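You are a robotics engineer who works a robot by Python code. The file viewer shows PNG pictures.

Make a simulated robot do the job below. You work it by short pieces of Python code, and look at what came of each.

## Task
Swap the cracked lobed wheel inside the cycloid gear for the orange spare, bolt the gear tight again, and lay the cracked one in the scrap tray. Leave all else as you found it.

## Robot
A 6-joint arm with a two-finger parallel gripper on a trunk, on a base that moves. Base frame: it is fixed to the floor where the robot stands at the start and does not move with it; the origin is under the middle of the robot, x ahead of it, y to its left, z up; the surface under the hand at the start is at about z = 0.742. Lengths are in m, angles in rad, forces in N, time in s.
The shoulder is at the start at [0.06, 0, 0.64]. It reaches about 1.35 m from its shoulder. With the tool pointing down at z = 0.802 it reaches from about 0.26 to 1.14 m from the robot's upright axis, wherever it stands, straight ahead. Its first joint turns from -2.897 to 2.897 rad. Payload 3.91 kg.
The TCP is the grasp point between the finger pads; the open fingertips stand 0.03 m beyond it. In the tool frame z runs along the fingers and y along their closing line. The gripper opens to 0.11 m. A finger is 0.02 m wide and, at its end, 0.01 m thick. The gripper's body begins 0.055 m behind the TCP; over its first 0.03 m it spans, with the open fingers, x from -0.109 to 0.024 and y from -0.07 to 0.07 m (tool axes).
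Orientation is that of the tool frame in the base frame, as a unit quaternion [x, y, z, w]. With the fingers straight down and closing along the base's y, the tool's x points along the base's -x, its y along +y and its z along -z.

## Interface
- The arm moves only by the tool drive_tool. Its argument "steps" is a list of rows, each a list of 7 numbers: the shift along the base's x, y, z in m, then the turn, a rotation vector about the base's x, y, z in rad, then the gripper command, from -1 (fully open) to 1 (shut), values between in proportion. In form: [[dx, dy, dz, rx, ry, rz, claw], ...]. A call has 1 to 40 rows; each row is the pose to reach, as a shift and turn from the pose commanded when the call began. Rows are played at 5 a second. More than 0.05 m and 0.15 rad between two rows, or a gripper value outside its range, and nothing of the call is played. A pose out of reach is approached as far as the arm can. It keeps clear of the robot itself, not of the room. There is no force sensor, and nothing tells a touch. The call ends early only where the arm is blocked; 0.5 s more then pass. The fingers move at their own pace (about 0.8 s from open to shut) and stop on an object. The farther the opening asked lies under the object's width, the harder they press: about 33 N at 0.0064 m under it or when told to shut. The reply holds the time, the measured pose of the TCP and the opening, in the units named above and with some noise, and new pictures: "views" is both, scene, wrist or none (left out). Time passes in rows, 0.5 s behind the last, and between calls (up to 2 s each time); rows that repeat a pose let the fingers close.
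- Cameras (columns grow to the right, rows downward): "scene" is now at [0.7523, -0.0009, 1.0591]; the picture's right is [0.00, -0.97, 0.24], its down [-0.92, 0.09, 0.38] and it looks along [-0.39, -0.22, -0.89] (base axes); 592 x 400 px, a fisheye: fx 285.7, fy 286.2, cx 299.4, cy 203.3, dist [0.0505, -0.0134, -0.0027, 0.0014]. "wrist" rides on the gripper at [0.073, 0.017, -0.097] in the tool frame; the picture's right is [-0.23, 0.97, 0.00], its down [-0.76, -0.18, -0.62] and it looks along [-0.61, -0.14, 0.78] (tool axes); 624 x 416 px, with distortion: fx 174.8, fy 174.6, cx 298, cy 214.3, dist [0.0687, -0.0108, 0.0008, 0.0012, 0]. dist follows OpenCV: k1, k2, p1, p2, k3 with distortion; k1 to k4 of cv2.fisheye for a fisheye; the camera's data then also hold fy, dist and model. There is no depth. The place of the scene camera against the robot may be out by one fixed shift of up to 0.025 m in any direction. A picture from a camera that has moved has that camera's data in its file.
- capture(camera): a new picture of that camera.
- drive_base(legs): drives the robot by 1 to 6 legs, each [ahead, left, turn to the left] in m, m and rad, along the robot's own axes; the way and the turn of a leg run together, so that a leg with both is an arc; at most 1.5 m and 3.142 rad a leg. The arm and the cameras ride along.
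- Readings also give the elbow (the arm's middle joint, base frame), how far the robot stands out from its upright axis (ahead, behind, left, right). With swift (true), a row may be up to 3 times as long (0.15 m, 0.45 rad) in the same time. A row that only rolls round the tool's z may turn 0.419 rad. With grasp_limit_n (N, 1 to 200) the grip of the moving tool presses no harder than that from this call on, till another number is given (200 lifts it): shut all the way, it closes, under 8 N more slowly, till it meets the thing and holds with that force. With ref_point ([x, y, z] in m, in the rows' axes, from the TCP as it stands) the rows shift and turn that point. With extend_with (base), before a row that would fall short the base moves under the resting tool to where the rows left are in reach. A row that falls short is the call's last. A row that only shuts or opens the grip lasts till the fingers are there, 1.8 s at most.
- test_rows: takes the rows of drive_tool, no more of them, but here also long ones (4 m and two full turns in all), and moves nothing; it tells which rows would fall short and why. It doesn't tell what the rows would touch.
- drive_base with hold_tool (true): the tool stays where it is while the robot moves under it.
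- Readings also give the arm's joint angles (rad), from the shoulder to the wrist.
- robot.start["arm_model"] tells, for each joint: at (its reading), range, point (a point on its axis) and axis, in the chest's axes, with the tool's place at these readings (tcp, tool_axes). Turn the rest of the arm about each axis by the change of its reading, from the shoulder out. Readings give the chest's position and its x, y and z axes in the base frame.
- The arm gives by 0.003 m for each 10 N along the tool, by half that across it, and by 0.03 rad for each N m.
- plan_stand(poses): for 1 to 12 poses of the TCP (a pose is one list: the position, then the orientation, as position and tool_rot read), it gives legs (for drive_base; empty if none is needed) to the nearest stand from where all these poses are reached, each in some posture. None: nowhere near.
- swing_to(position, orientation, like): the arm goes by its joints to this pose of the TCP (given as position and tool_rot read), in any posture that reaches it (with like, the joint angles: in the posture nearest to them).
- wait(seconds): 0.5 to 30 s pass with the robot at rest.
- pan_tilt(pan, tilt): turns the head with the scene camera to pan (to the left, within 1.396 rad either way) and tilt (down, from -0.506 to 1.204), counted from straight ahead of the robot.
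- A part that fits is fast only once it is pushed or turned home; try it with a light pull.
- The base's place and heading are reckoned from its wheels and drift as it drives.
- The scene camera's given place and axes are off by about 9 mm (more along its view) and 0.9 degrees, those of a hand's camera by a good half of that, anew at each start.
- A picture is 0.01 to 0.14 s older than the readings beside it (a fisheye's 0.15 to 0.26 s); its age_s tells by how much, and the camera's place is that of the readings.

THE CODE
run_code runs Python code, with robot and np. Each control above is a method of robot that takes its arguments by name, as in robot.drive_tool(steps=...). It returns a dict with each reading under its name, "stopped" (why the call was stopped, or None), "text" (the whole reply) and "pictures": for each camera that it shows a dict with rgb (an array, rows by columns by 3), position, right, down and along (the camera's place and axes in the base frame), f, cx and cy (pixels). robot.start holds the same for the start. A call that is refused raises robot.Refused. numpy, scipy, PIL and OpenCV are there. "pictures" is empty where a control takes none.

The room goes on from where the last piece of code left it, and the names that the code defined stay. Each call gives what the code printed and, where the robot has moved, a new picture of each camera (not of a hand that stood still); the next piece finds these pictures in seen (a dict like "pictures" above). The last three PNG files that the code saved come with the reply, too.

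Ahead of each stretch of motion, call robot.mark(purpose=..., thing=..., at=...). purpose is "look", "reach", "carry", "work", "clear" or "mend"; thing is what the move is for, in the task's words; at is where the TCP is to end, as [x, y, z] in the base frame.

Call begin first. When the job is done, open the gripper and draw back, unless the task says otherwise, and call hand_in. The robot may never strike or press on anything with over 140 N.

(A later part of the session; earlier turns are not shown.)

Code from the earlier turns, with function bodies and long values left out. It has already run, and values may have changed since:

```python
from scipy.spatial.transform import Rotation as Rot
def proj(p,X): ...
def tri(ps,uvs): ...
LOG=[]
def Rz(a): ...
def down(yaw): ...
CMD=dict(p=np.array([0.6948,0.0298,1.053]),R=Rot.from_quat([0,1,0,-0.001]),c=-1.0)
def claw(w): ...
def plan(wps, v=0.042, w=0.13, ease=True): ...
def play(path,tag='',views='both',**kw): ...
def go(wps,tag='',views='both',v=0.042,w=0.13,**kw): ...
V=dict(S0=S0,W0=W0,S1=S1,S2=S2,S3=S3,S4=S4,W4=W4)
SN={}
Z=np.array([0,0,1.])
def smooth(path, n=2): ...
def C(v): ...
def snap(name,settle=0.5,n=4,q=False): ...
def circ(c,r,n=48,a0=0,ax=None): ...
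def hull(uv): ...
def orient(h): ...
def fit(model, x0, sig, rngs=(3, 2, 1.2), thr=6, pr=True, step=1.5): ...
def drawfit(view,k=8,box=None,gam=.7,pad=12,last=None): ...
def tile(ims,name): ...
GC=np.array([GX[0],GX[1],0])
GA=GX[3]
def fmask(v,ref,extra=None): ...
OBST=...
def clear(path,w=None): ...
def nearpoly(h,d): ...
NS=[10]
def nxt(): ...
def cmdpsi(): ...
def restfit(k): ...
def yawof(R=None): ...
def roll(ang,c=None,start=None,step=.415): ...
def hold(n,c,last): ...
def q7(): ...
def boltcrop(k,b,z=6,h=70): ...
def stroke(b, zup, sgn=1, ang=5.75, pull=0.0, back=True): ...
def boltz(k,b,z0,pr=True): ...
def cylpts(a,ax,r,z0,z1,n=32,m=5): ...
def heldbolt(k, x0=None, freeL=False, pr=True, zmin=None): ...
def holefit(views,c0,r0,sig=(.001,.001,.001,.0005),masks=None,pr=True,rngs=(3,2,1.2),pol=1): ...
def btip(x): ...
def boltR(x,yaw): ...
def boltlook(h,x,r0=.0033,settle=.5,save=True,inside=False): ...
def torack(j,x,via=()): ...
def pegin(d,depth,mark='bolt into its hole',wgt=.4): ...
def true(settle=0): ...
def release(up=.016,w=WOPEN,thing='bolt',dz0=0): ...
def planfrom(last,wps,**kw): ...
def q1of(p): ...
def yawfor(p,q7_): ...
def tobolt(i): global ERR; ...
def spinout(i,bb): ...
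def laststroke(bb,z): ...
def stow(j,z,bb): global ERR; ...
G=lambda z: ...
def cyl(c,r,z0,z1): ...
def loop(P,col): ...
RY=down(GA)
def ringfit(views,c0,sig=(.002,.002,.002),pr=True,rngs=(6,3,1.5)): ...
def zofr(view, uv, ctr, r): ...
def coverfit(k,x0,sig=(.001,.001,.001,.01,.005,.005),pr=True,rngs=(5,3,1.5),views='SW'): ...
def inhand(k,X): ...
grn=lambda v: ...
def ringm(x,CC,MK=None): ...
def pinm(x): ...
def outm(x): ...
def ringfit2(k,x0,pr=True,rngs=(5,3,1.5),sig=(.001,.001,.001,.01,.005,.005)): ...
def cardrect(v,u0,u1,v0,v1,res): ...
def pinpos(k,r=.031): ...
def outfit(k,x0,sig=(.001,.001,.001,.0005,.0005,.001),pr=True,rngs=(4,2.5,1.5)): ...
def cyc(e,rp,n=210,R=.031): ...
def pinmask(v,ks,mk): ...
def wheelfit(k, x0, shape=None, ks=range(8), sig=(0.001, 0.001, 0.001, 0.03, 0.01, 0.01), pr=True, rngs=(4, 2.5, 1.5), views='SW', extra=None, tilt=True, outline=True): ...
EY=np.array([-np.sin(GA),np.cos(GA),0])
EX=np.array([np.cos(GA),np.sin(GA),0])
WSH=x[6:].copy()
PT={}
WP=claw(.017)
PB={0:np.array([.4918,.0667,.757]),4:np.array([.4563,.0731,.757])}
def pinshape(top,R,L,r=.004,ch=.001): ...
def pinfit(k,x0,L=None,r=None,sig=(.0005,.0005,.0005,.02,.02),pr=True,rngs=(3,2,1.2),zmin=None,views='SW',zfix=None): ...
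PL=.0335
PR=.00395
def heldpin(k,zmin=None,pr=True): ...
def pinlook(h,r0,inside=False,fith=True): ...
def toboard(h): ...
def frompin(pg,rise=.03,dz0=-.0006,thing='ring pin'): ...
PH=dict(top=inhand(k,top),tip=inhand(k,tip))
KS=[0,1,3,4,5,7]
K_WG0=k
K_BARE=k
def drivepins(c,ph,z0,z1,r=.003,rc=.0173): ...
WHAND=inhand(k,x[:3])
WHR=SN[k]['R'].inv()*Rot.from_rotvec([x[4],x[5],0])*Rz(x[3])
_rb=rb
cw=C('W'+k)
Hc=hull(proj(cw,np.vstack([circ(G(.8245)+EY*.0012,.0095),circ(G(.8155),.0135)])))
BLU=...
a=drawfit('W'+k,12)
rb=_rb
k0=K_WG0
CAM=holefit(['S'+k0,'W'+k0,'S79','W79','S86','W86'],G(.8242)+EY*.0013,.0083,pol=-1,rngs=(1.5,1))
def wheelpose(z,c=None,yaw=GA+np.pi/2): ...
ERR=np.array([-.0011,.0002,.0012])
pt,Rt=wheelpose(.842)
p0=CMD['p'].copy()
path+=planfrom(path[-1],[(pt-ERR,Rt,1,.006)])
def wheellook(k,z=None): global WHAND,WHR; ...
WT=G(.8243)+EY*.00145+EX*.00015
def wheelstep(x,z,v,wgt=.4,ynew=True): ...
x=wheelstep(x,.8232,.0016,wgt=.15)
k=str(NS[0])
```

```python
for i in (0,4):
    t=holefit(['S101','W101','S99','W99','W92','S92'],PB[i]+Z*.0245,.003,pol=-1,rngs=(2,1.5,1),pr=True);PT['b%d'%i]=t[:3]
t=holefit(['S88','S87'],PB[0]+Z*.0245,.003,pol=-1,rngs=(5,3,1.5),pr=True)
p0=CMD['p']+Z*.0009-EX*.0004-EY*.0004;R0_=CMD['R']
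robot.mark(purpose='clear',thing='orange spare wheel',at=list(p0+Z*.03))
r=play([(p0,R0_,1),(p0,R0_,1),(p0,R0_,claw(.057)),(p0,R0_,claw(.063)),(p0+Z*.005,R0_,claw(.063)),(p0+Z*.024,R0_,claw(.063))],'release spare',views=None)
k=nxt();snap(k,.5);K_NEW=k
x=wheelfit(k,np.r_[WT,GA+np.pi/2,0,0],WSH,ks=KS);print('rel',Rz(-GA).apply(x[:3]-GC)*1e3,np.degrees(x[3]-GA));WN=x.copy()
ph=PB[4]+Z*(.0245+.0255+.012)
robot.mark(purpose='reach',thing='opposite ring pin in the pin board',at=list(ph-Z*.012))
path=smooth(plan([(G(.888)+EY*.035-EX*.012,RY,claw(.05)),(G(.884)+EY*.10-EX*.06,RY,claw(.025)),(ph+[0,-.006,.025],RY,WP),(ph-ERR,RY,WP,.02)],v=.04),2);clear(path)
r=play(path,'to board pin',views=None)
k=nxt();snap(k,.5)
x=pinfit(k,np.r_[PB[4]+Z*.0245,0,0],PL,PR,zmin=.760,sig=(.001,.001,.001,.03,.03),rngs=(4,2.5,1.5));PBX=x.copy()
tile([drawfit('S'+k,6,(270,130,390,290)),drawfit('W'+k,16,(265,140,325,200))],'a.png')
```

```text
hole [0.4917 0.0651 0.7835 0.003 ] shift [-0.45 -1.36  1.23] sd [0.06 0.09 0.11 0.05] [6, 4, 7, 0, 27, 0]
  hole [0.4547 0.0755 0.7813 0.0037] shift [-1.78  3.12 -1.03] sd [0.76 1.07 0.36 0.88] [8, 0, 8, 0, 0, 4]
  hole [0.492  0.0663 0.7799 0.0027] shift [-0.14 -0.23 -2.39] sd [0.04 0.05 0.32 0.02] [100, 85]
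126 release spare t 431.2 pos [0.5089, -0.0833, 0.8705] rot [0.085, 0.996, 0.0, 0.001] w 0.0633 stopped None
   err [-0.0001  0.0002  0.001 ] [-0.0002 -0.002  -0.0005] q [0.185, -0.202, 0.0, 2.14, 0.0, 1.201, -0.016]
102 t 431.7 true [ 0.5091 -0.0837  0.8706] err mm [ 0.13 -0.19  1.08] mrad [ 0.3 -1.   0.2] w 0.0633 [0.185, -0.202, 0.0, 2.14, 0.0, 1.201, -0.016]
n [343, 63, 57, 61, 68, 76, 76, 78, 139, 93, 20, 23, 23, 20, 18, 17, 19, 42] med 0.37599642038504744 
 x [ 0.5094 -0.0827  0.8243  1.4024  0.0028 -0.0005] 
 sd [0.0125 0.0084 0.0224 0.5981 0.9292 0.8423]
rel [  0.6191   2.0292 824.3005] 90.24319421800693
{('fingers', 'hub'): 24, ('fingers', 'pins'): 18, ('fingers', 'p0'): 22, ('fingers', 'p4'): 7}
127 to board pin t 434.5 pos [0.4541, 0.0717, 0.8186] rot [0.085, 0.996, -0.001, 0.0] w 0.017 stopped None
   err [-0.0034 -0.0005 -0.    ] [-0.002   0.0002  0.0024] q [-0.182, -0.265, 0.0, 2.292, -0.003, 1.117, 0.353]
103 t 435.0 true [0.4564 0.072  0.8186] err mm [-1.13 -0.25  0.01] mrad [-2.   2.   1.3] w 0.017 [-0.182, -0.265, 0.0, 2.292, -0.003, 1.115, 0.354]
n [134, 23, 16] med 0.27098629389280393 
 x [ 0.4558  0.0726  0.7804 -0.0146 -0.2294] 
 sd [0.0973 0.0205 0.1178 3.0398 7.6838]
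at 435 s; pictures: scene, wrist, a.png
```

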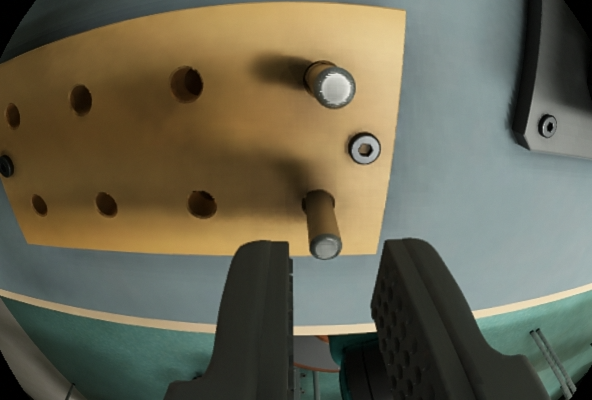

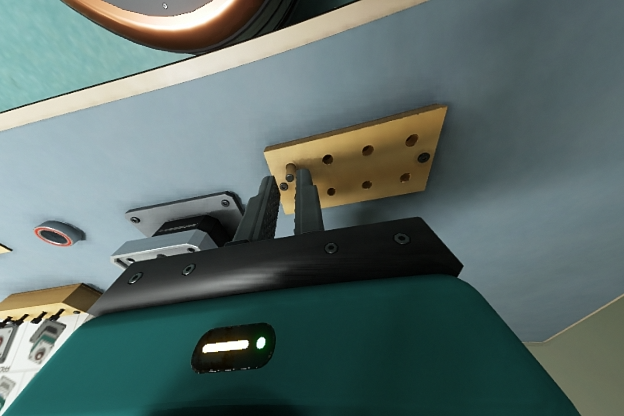

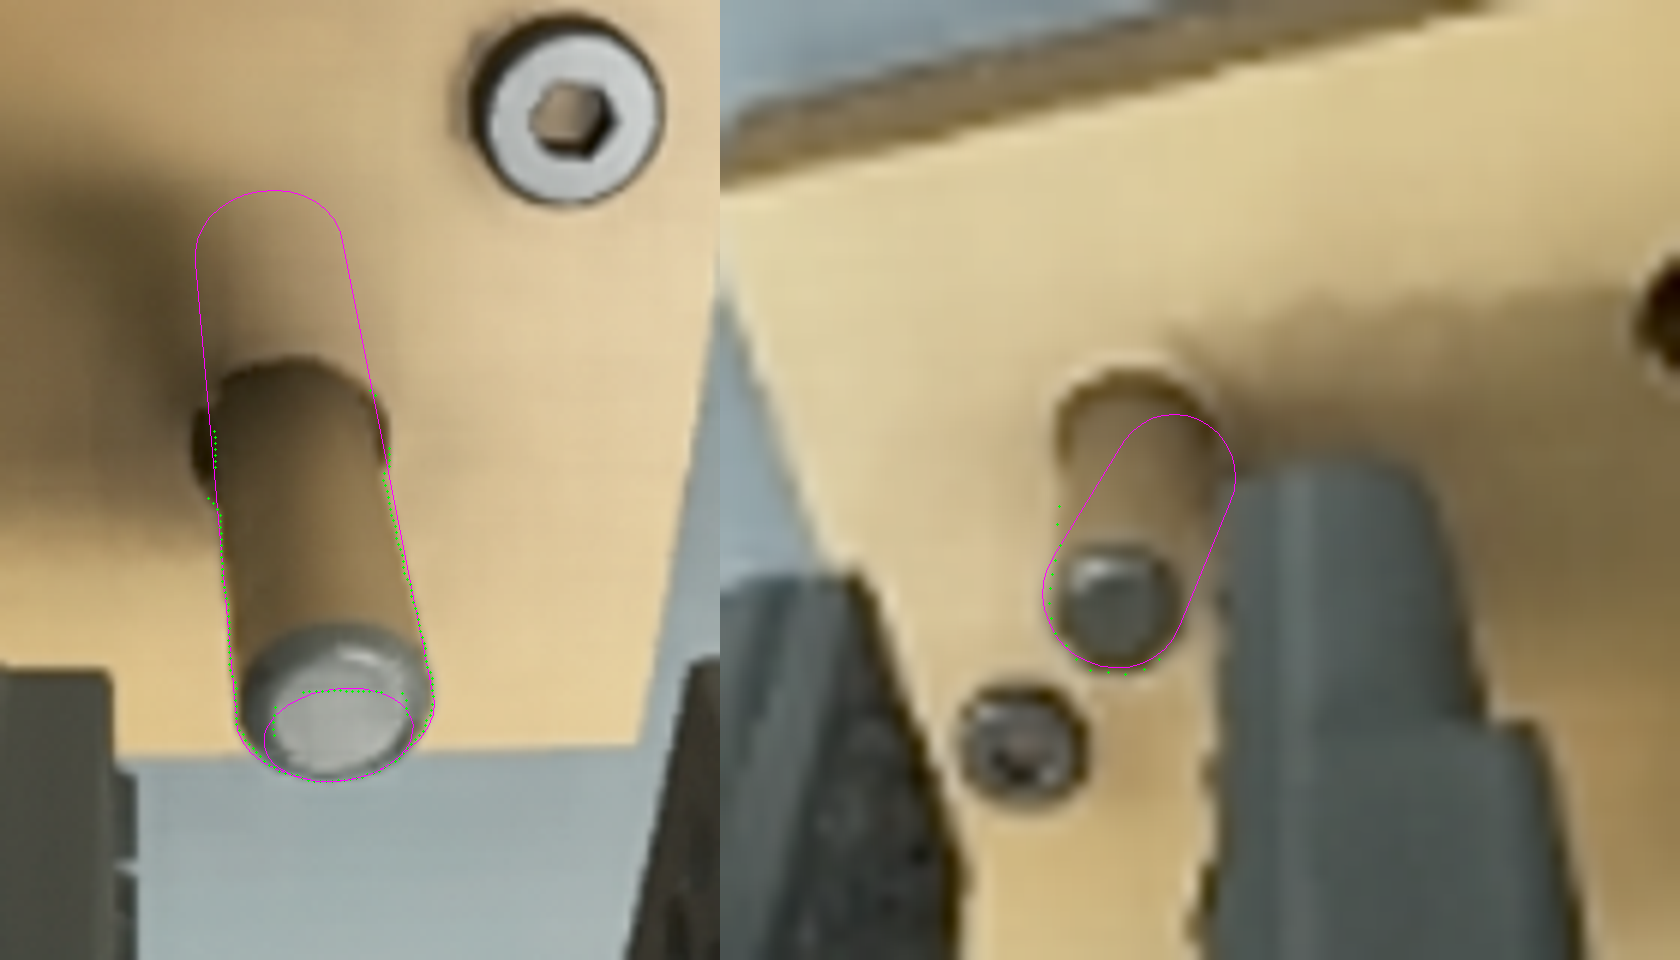

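```python
k='103'
X,res=tri([C('S'+k),C('W'+k)],[(270+339/6-.5,130+714/6-.5),(265+(1118-720)/16-.5,140+608/16-.5)]);print(X,res)
def pintop(k,c0,h,pr=True):
    # upright-ish pin standing in hole h; x = top
    CC={v+k:C(v+k) for v in 'SW'};MK={v:fmask(v,c0) for v in CC}
    def m(x):
        a=x-(h-Z*.004);a/=np.linalg.norm(a);R=Rot.from_rotvec([-a[1],a[0],0]);M=[]
        for v,c in CC.items():
            p,q=proj(c,[x,h+Z*.004]);mk=(lambda P,a=p,b=q,m0=MK[v]:m0(P)&((P-b)@(a-b)>0))
            M.append(dict(view=v,uv=orient(hull(proj(c,pinshape(x,R,.028,PR)))),pol=0,mask=mk,thr=3))
        return M
    x=fit(m,c0,(.001,.001,.001),rngs=(2.5,1.5,1),pr=False,step=1.)
    if pr: print('  pin top',x,'rel hole',((x-h)*1e3).round(2),(fit.sd*1e3).round(2))
    return x
T4=pintop(k,X,PB[4]);tile([drawfit('S'+k,6,(270,130,390,290)),drawfit('W'+k,16,(265,140,325,200))],'a.png')
```

```text
[0.4565 0.0726 0.7798] [array([-0.3914, -0.0385]), array([-0.1018,  0.0265])]
  pin top [0.4568 0.0726 0.7806] rel hole [ 0.38  0.17 22.79] [0.08 0.01 0.08]
at 435 s; pictures: a.png
```

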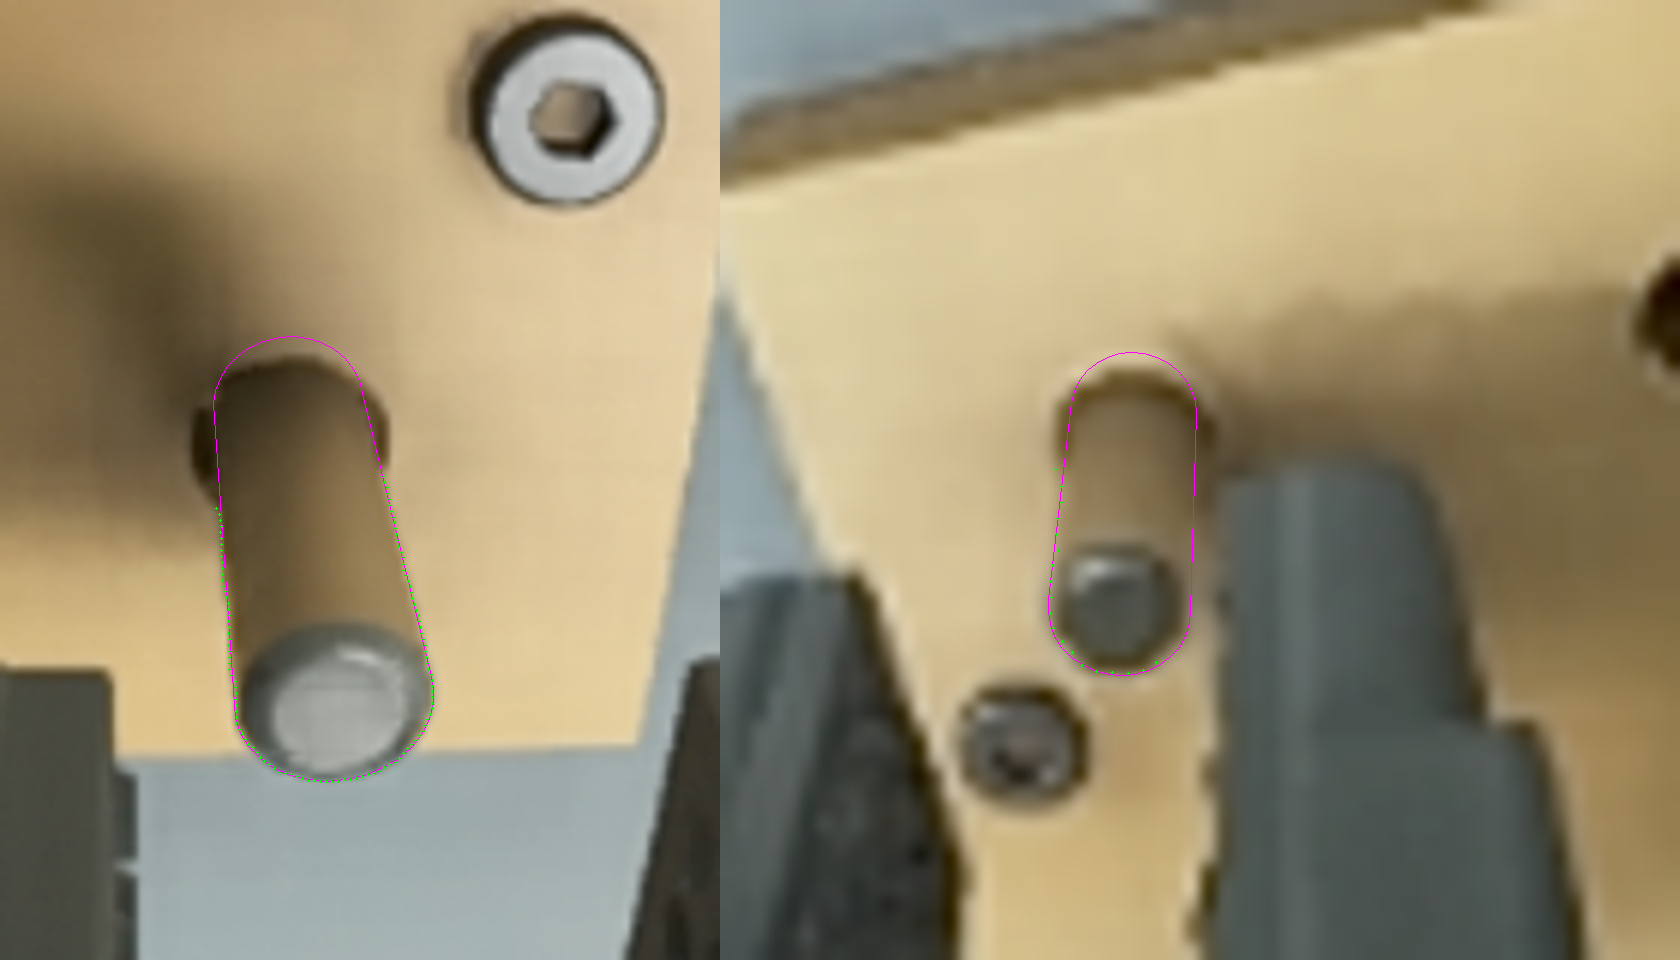

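```python
def getpin(top,thing):
    global PH
    pg=top+Z*.0253;robot.mark(purpose='reach',thing=thing,at=list(pg))
    go([(pg+Z*.004-ERR,RY,WP,.01),(pg-ERR,RY,claw(.014),.004)],'down to pin',views=None)
    p0=CMD['p'].copy();play([(p0,RY,claw(.0095)),(p0,RY,1)],'grip pin',views=None,grasp_limit_n=200)
    k=nxt();snap(k,.5);t=inhand(k,top);t[1]=0;PH=dict(top=t,tip=t+[0,0,PL]);print('  hand',t)
    return LOG[-1]['r']['gripper_width']
def pintogear(h,thing):
    pt=np.r_[h[:2],.8335]-RY.apply(PH['tip']);robot.mark(purpose='carry',thing=thing,at=[h[0],h[1],.855])
    p0=CMD['p'].copy();path=plan([(p0+Z*.014,RY,1,.005)])
    far=(h-GC)@EY<0
    wps=[(p0+[0,-.004,.05],RY,1,.02),(G(.903)+EY*.085-EX*.012,RY,1,.04)]+([(G(.903)+EY*.0,RY,1,.04)] if far else [])+[(pt+Z*.008-ERR,RY,1,.035)]
    path+=planfrom(path[-1],wps);path=path[:3]+smooth(path,1)[3:];path+=planfrom(path[-1],[(pt-ERR,RY,1,.005)])
    print(np.array([np.r_[Rz(-GA).apply(q[0]-GC)[:2],q[0][2]-.059] for q in path]).round(3))
    return play(path,'pin to gear',views=None)
ERR=np.array([-.001,0,.001])
w=getpin(np.r_[T4[:2],.7803],'opposite ring pin in the pin board')
H6=np.r_[(pinpos(6)[:2]+[.5031,-.1149])/2,.8043];H2=np.r_[(pinpos(2)[:2]+[.5138,-.0539])/2,.8043]
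if .0055<w<.0085:
    pintogear(H6,'opposite ring pin back into the gear')
    d,top,tip=pinlook(H6,.0048,fith=False)
```

```text
128 down to pin t 436.1 pos [0.4571, 0.0716, 0.8062] rot [0.085, 0.996, -0.002, -0.002] w 0.0142 stopped None
   err [-0.0007 -0.001   0.0016] [-0.0036  0.0043  0.0024] q [-0.183, -0.255, 0.0, 2.307, -0.003, 1.093, 0.354]
129 grip pin t 437.1 pos [0.455, 0.0722, 0.8062] rot [0.085, 0.996, -0.002, 0.001] w 0.0063 stopped None
   err [-0.0028 -0.0004  0.0016] [-0.0042 -0.0016  0.0024] q [-0.183, -0.258, 0.0, 2.309, -0.005, 1.086, 0.356]
104 t 437.6 true [0.456  0.0722 0.8068] err mm [-1.78 -0.42  2.16] mrad [-2.6 -3.4  1.2] w 0.0063 [-0.183, -0.258, 0.0, 2.309, -0.005, 1.086, 0.356]
  hand [-0.0006  0.      0.0265]
[[-0.077  0.146  0.75 ]
 [-0.077  0.146  0.755]
 [-0.077  0.146  0.76 ]
 [-0.075  0.143  0.777]
 [-0.068  0.136  0.795]
 [-0.053  0.122  0.812]
 [-0.034  0.103  0.827]
 [-0.019  0.082  0.838]
 [-0.009  0.056  0.843]
 [-0.004  0.028  0.844]
 [-0.001 -0.001  0.843]
 [ 0.    -0.031  0.841]
 [ 0.    -0.031  0.837]
 [ 0.    -0.031  0.833]]
130 pin to gear t 440.9 pos [0.5025, -0.1138, 0.8934] rot [0.085, 0.996, 0.0, 0.002] w 0.0063 stopped None
   err [-0.001   0.0011  0.0009] [-0.0003 -0.004   0.0024] q [0.255, -0.211, 0.0, 2.105, 0.0, 1.243, -0.084]
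105 t 441.4 true [ 0.5031 -0.1154  0.8933] err mm [-0.37 -0.48  0.85] mrad [ 0.3 -2.9  0.6] w 0.0063 [0.257, -0.211, 0.0, 2.105, 0.0, 1.244, -0.084]
  pin in hand top [-0.14 -0.1  26.84] tip [ 0.31 -0.12 60.34] tilt [ 2.  10.5] [85, 48, 18]
  tip-hole mm [-0.11 -0.42 28.67] top [ 0.5033 -0.1155  0.8665]
at 441 s; pictures: scene, wrist, k105.png
```

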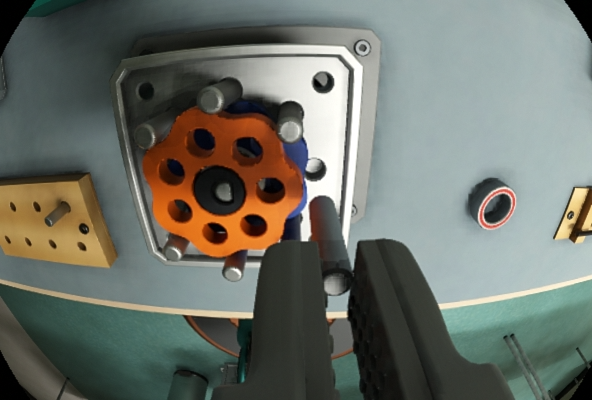

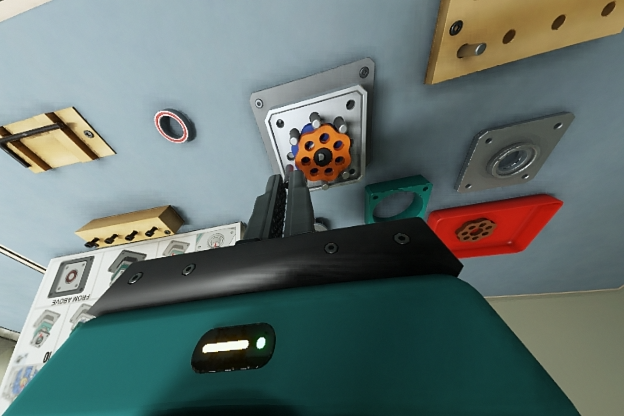

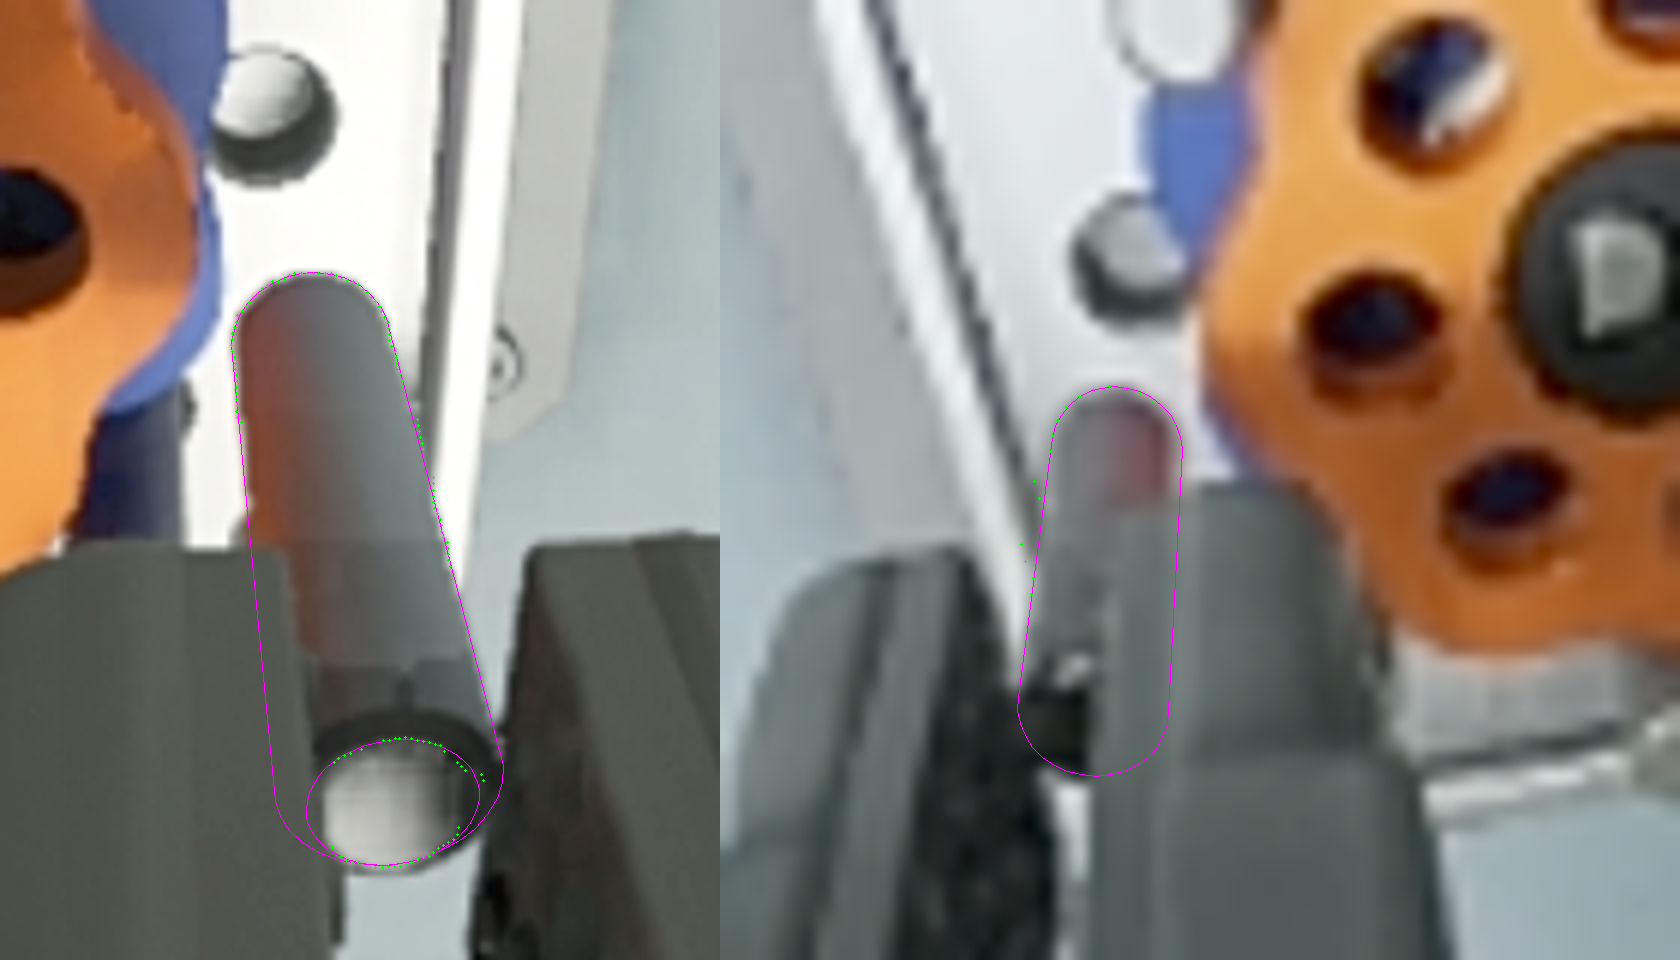

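```python
k=str(NS[0]);PH=dict(top=inhand(k,top),tip=inhand(k,tip))
e=SN[k]['p']-CMD['p'];c=-d+.4*(e-ERR)-EY*.0002;p1=CMD['p']+[c[0],c[1],0]
go([(p1-Z*.006,RY,1,.006),(p1+Z*(c[2]+.002),RY,1,.004)],'pin down',views=None)
d,top,tip=pinlook(H6,.0048,fith=False)
```

```text
131 pin down t 443.5 pos [0.5028, -0.1147, 0.8666] rot [0.085, 0.996, 0.0, 0.002] w 0.0063 stopped None
   err [-0.001   0.0002  0.0009] [-0.0003 -0.004   0.0024] q [0.255, -0.199, 0.0, 2.143, 0.0, 1.192, -0.084]
106 t 444.0 true [ 0.5032 -0.1149  0.867 ] err mm [-0.6  -0.01  1.27] mrad [ 0.4 -3.   0.7] w 0.0063 [0.255, -0.199, 0.0, 2.143, 0.0, 1.192, -0.084]
  pin in hand top [-0.25 -0.1  26.7 ] tip [ 0.2  -0.04 60.19] tilt [4.5 9.9] [84, 41, 15]
  tip-hole mm [0.12 0.15 2.51] top [ 0.5036 -0.115   0.8403]
at 444 s; pictures: scene, wrist, k106.png
```

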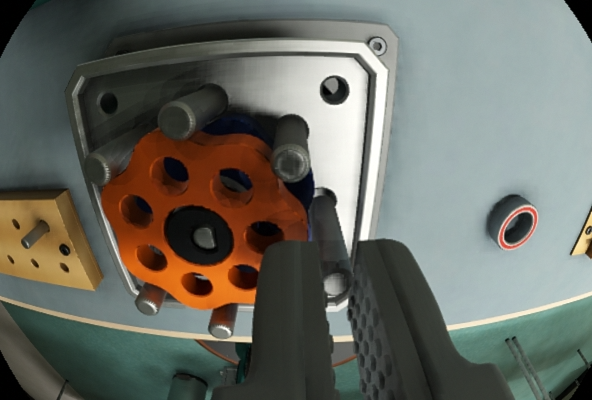

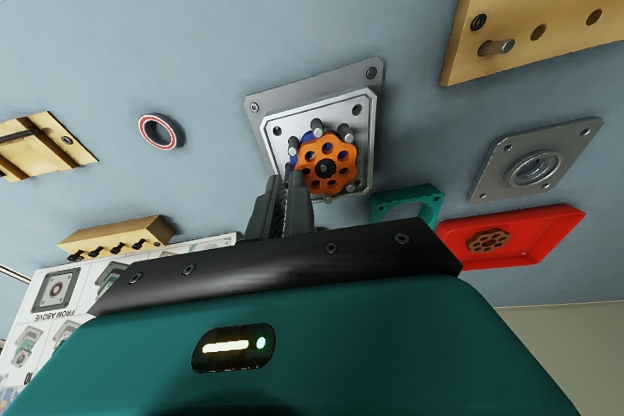

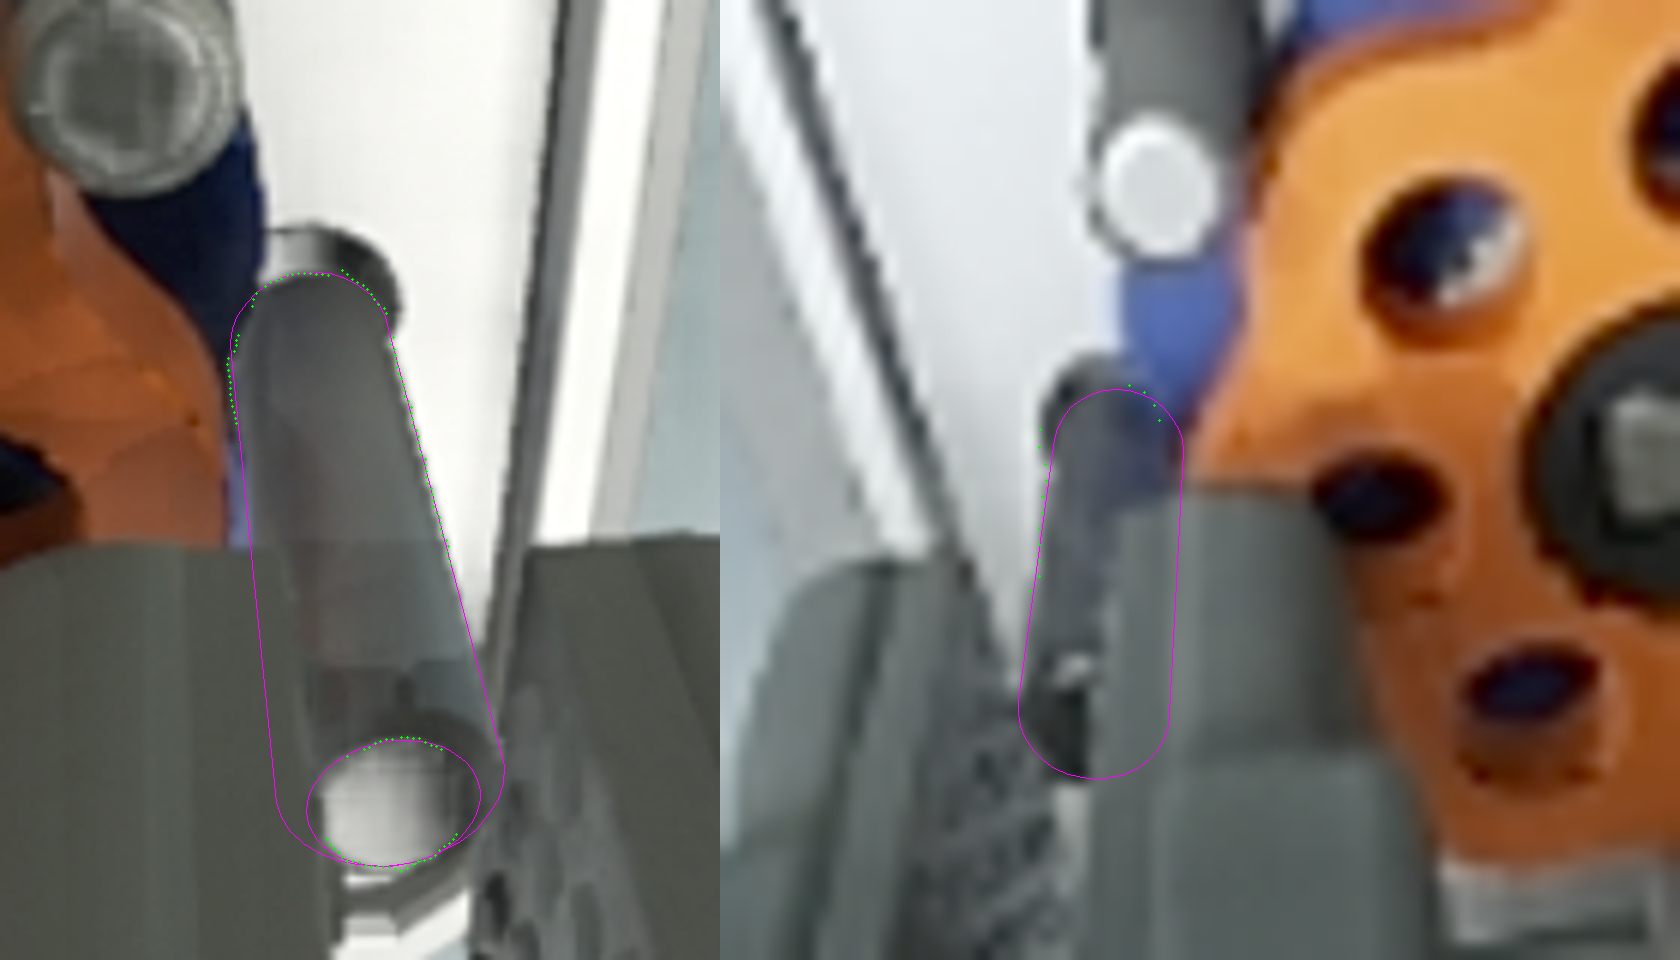

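```python
pegin(d,.008+.0036,mark='opposite ring pin back into the gear')
d,top,tip=pinlook(H6,.0048,inside=True)
```

```text
132 enter t 446.1 pos [0.5024, -0.1153, 0.8564] rot [0.086, 0.996, -0.001, 0.002] w 0.0063 stopped None
   err [-0.0015 -0.0003  0.0047] [-0.0023 -0.0038  0.0004] q [0.253, -0.194, 0.0, 2.159, -0.003, 1.169, -0.08]
107 t 446.6 true [ 0.5029 -0.1147  0.8567] err mm [-0.94  0.31  4.93] mrad [-3.3 -3.4  0.9] w 0.0062 [0.253, -0.194, 0.0, 2.159, -0.003, 1.171, -0.08]
  pin in hand top [-0.08 -0.24 26.86] tip [-0.12 -0.26 60.36] tilt [-4.2 -4.4] [21, 45, 4]
  tip-hole mm [ 0.12 -0.18 -8.01] top [ 0.5031 -0.1151  0.8298]
at 447 s; pictures: scene, wrist, k107.png
```

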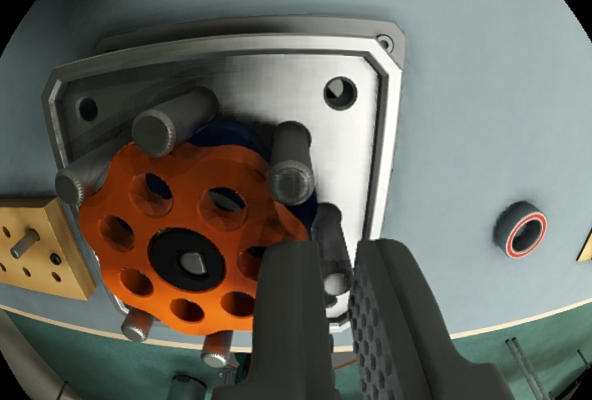

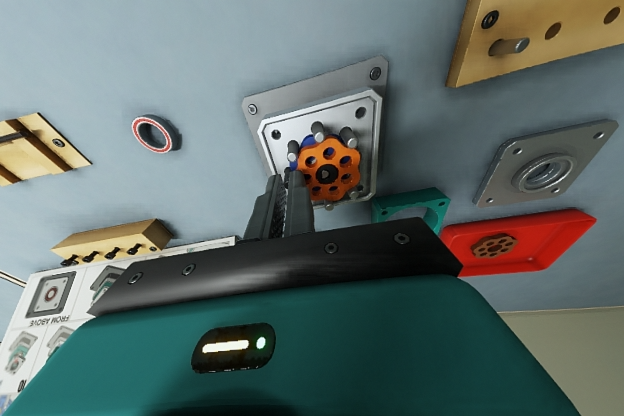

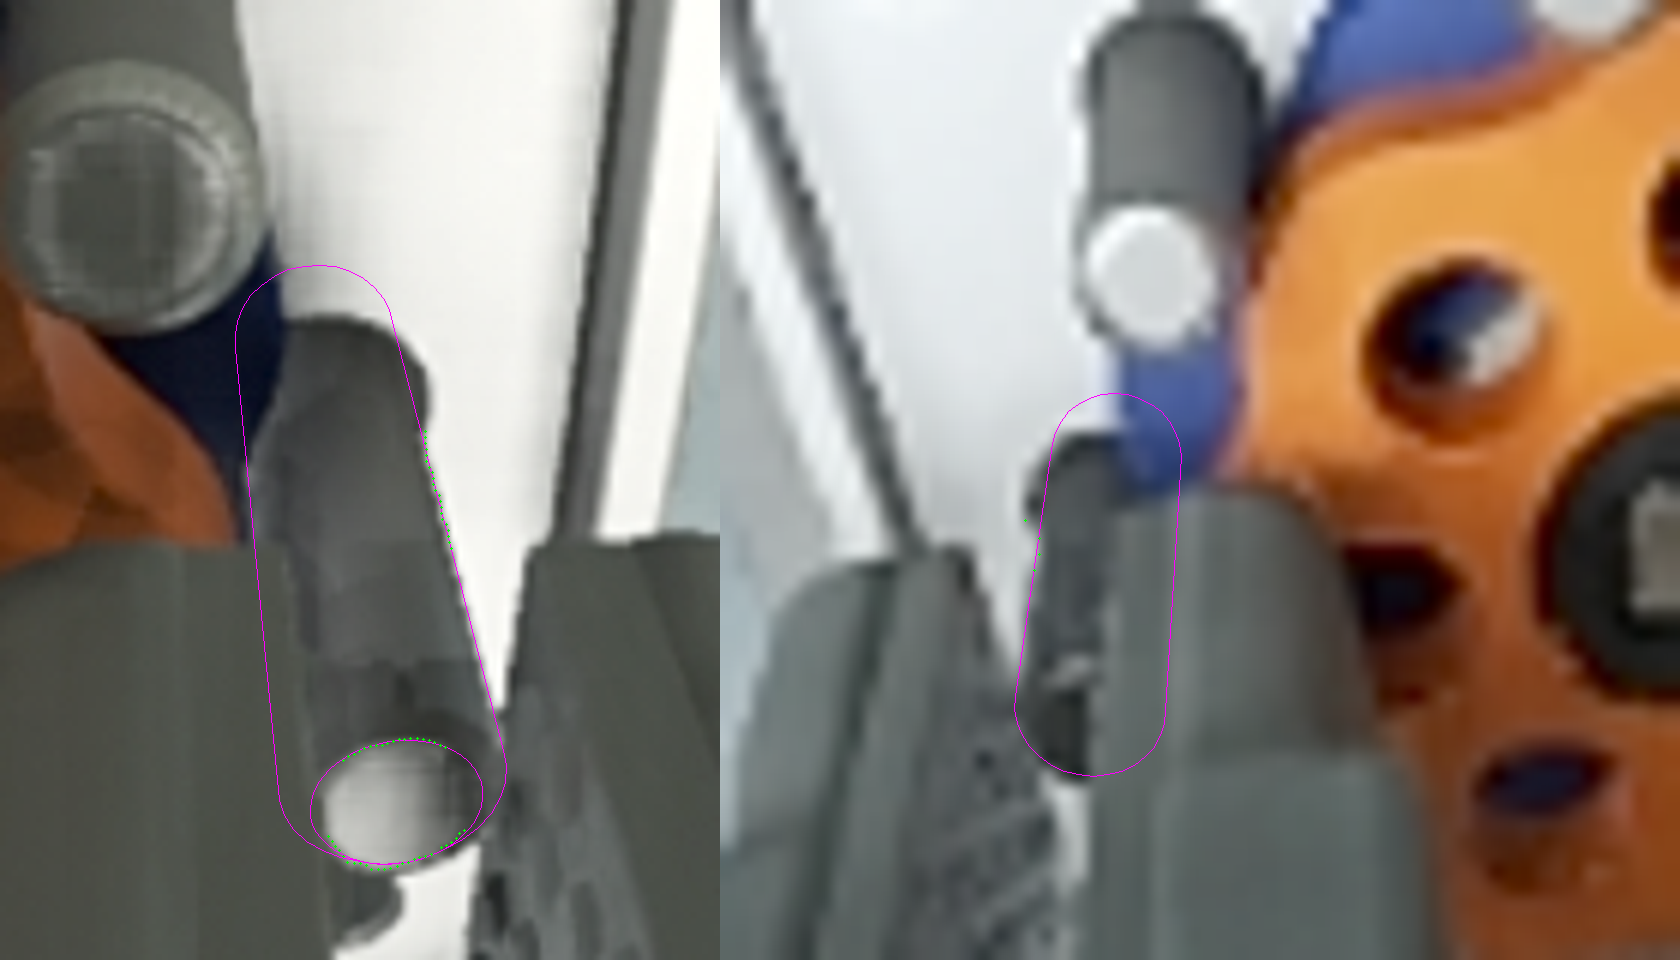

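```python
def leavepin(thing,un=.0035):
    p0=CMD['p']+Z*un;robot.mark(purpose='clear',thing=thing,at=list(p0+Z*.02))
    play([(p0,RY,1),(p0,RY,1),(p0,RY,claw(.011)),(p0,RY,WP),(p0+Z*.005,RY,WP),(p0+Z*.018,RY,WP)],'release pin',views=None)
leavepin('opposite ring pin')
OBST.pop('p4')
T0=pintop('103',np.r_[.492,.0663,.7803],PB[0])
ph=np.r_[T0[:2],.7803+.0253+.011]
robot.mark(purpose='reach',thing='ring pin in the pin board',at=list(ph-Z*.011))
path=smooth(plan([(G(.885)+EY*.01,RY,WP),(G(.88)+EY*.09-EX*.025,RY,WP),(ph+[0,-.006,.025],RY,WP),(ph-ERR,RY,WP,.02)],v=.04),2);clear(path)
r=play(path,'to board pin',views=None)
k=nxt();snap(k,.5)
T0=pintop(k,np.r_[T0[:2],.7805],PB[0]);tile([drawfit('S'+k,6,(270,130,390,290)),drawfit('W'+k,16,(265,140,325,200))],'a.png')
```

```text
133 release pin t 448.4 pos [0.5023, -0.1153, 0.8758] rot [0.086, 0.996, 0.0, 0.001] w 0.0171 stopped None
   err [-0.0016 -0.0003  0.0026] [-0.0002 -0.002   0.0004] q [0.255, -0.202, 0.0, 2.131, -0.002, 1.21, -0.084]
  pin top [0.4921 0.0664 0.7807] rel hole [ 0.   -0.07 22.94] [0.02 0.03 0.12]
{('fingers', 'hub'): 25, ('fingers', 'pins'): 18, ('fingers', 'p0'): 5}
134 to board pin t 450.8 pos [0.4914, 0.0659, 0.8172] rot [0.086, 0.996, 0.0, 0.001] w 0.0171 stopped None
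   err [-0.0017 -0.0005  0.0016] [-0.0002 -0.002   0.0004] q [-0.154, -0.204, 0.0, 2.243, -0.003, 1.1, 0.326]
108 t 451.3 true [0.4921 0.0661 0.8174] err mm [-0.97 -0.33  1.77] mrad [-1.  -1.2  0.9] w 0.0171 [-0.154, -0.204, 0.0, 2.243, -0.002, 1.1, 0.326]
  pin top [0.4921 0.0664 0.7804] rel hole [-0.02 -0.13 22.65] [0.08 0.01 0.08]
at 451 s; pictures: scene, wrist, a.png
```

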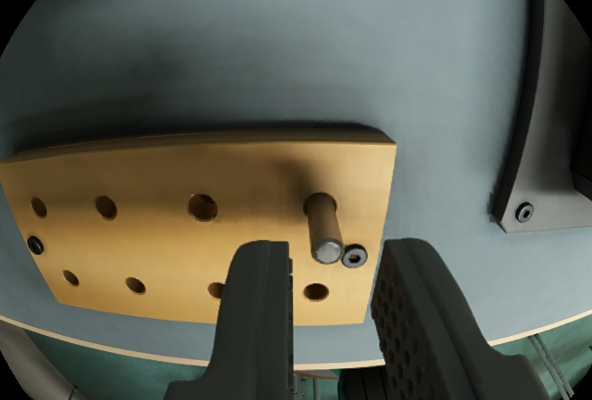

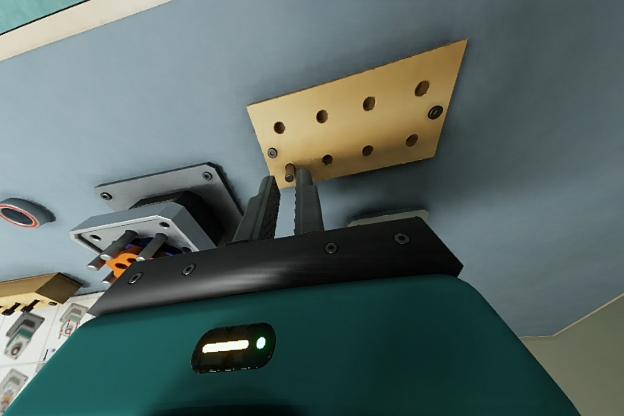

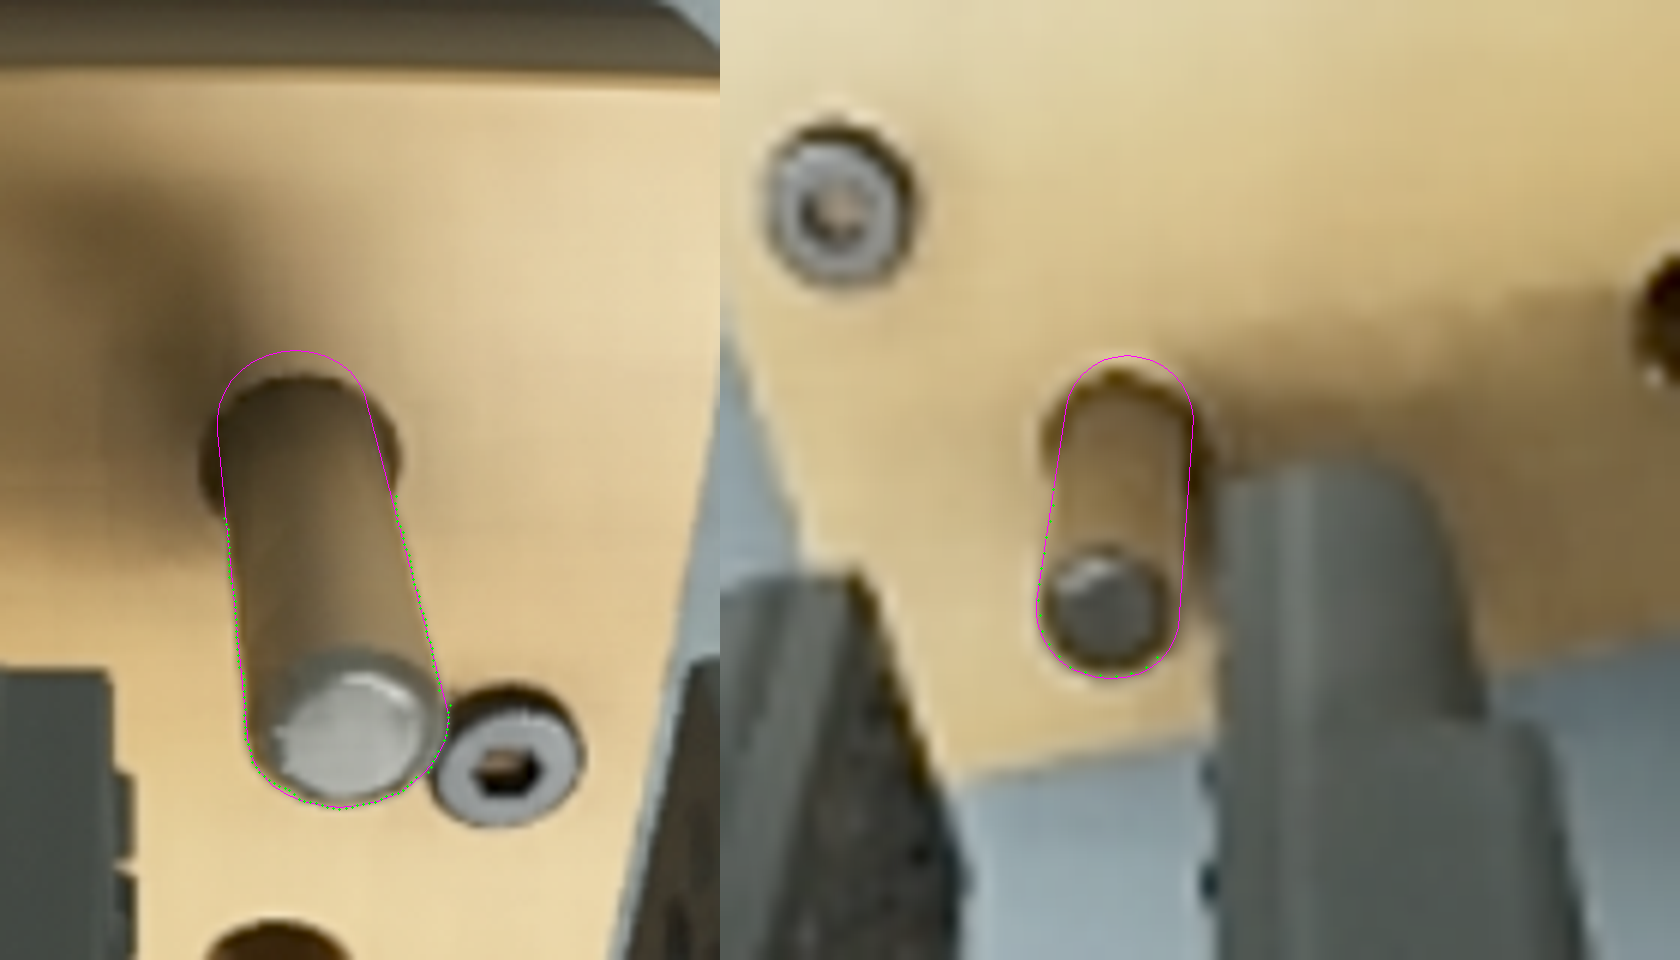

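```python
ERR=np.array([-.001,-.0001,.0015])
w=getpin(np.r_[T0[:2],.7802],'ring pin in the pin board')
ERR=np.array([-.0008,0,.0012])
if .0055<w<.0085:
    pintogear(H2+EY*.0003,'ring pin back into the gear')
    d,top,tip=pinlook(H2,.0048,fith=False)
    k=str(NS[0]);x=wheelfit(k,WN,WSH,ks=[0,1,3,4,5,6,7],pr=False);print('rel',Rz(-GA).apply(x[:3]-GC)*1e3,np.degrees(x[3]-GA))
```

```text
135 down to pin t 452.3 pos [0.4917, 0.0668, 0.8048] rot [0.086, 0.996, 0.0, 0.0] w 0.0141 stopped None
   err [-0.0014  0.0003  0.0008] [0.     0.     0.0004] q [-0.154, -0.194, 0.0, 2.258, -0.002, 1.075, 0.326]
136 grip pin t 453.3 pos [0.4922, 0.0672, 0.8048] rot [0.085, 0.996, -0.002, -0.001] w 0.0064 stopped None
   err [-0.0009  0.0007  0.0008] [-0.0038  0.0023  0.0024] q [-0.155, -0.192, 0.0, 2.257, -0.003, 1.077, 0.328]
109 t 453.8 true [0.4932 0.0669 0.8051] err mm [0.13 0.42 1.1 ] mrad [-1.8  1.9  0.9] w 0.0064 [-0.155, -0.192, 0.0, 2.257, -0.003, 1.077, 0.328]
  hand [0.001  0.     0.0249]
[[-0.041  0.146  0.75 ]
 [-0.041  0.146  0.754]
 [-0.041  0.146  0.759]
 [-0.04   0.143  0.777]
 [-0.037  0.136  0.794]
 [-0.03   0.122  0.811]
 [-0.022  0.104  0.827]
 [-0.013  0.082  0.837]
 [-0.005  0.058  0.841]
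 [ 0.002  0.032  0.84 ]
 [ 0.002  0.032  0.836]
 [ 0.002  0.032  0.832]]
137 pin to gear t 456.7 pos [0.5136, -0.0539, 0.8923] rot [0.085, 0.996, -0.001, 0.0] w 0.0064 stopped None
   err [-0.002  -0.0001  0.0016] [-0.002   0.0002  0.0024] q [0.119, -0.213, 0.0, 2.107, -0.002, 1.246, 0.052]
110 t 457.2 true [ 0.5131 -0.0544  0.8919] err mm [-2.49 -0.56  1.18] mrad [-1.2  1.4  1. ] w 0.0064 [0.119, -0.211, 0.0, 2.107, -0.002, 1.246, 0.052]
  pin in hand top [ 1.56 -0.38 25.59] tip [ 0.41 -0.08 59.06] tilt [  1.7 -33.9] [85, 26, 16]
  tip-hole mm [-1.17 -0.52 28.52] top [ 0.5115 -0.0545  0.8663]
rel [  0.6081   2.1699 824.3069] 90.45031950333636
at 457 s; pictures: scene, wrist, k110.png
```

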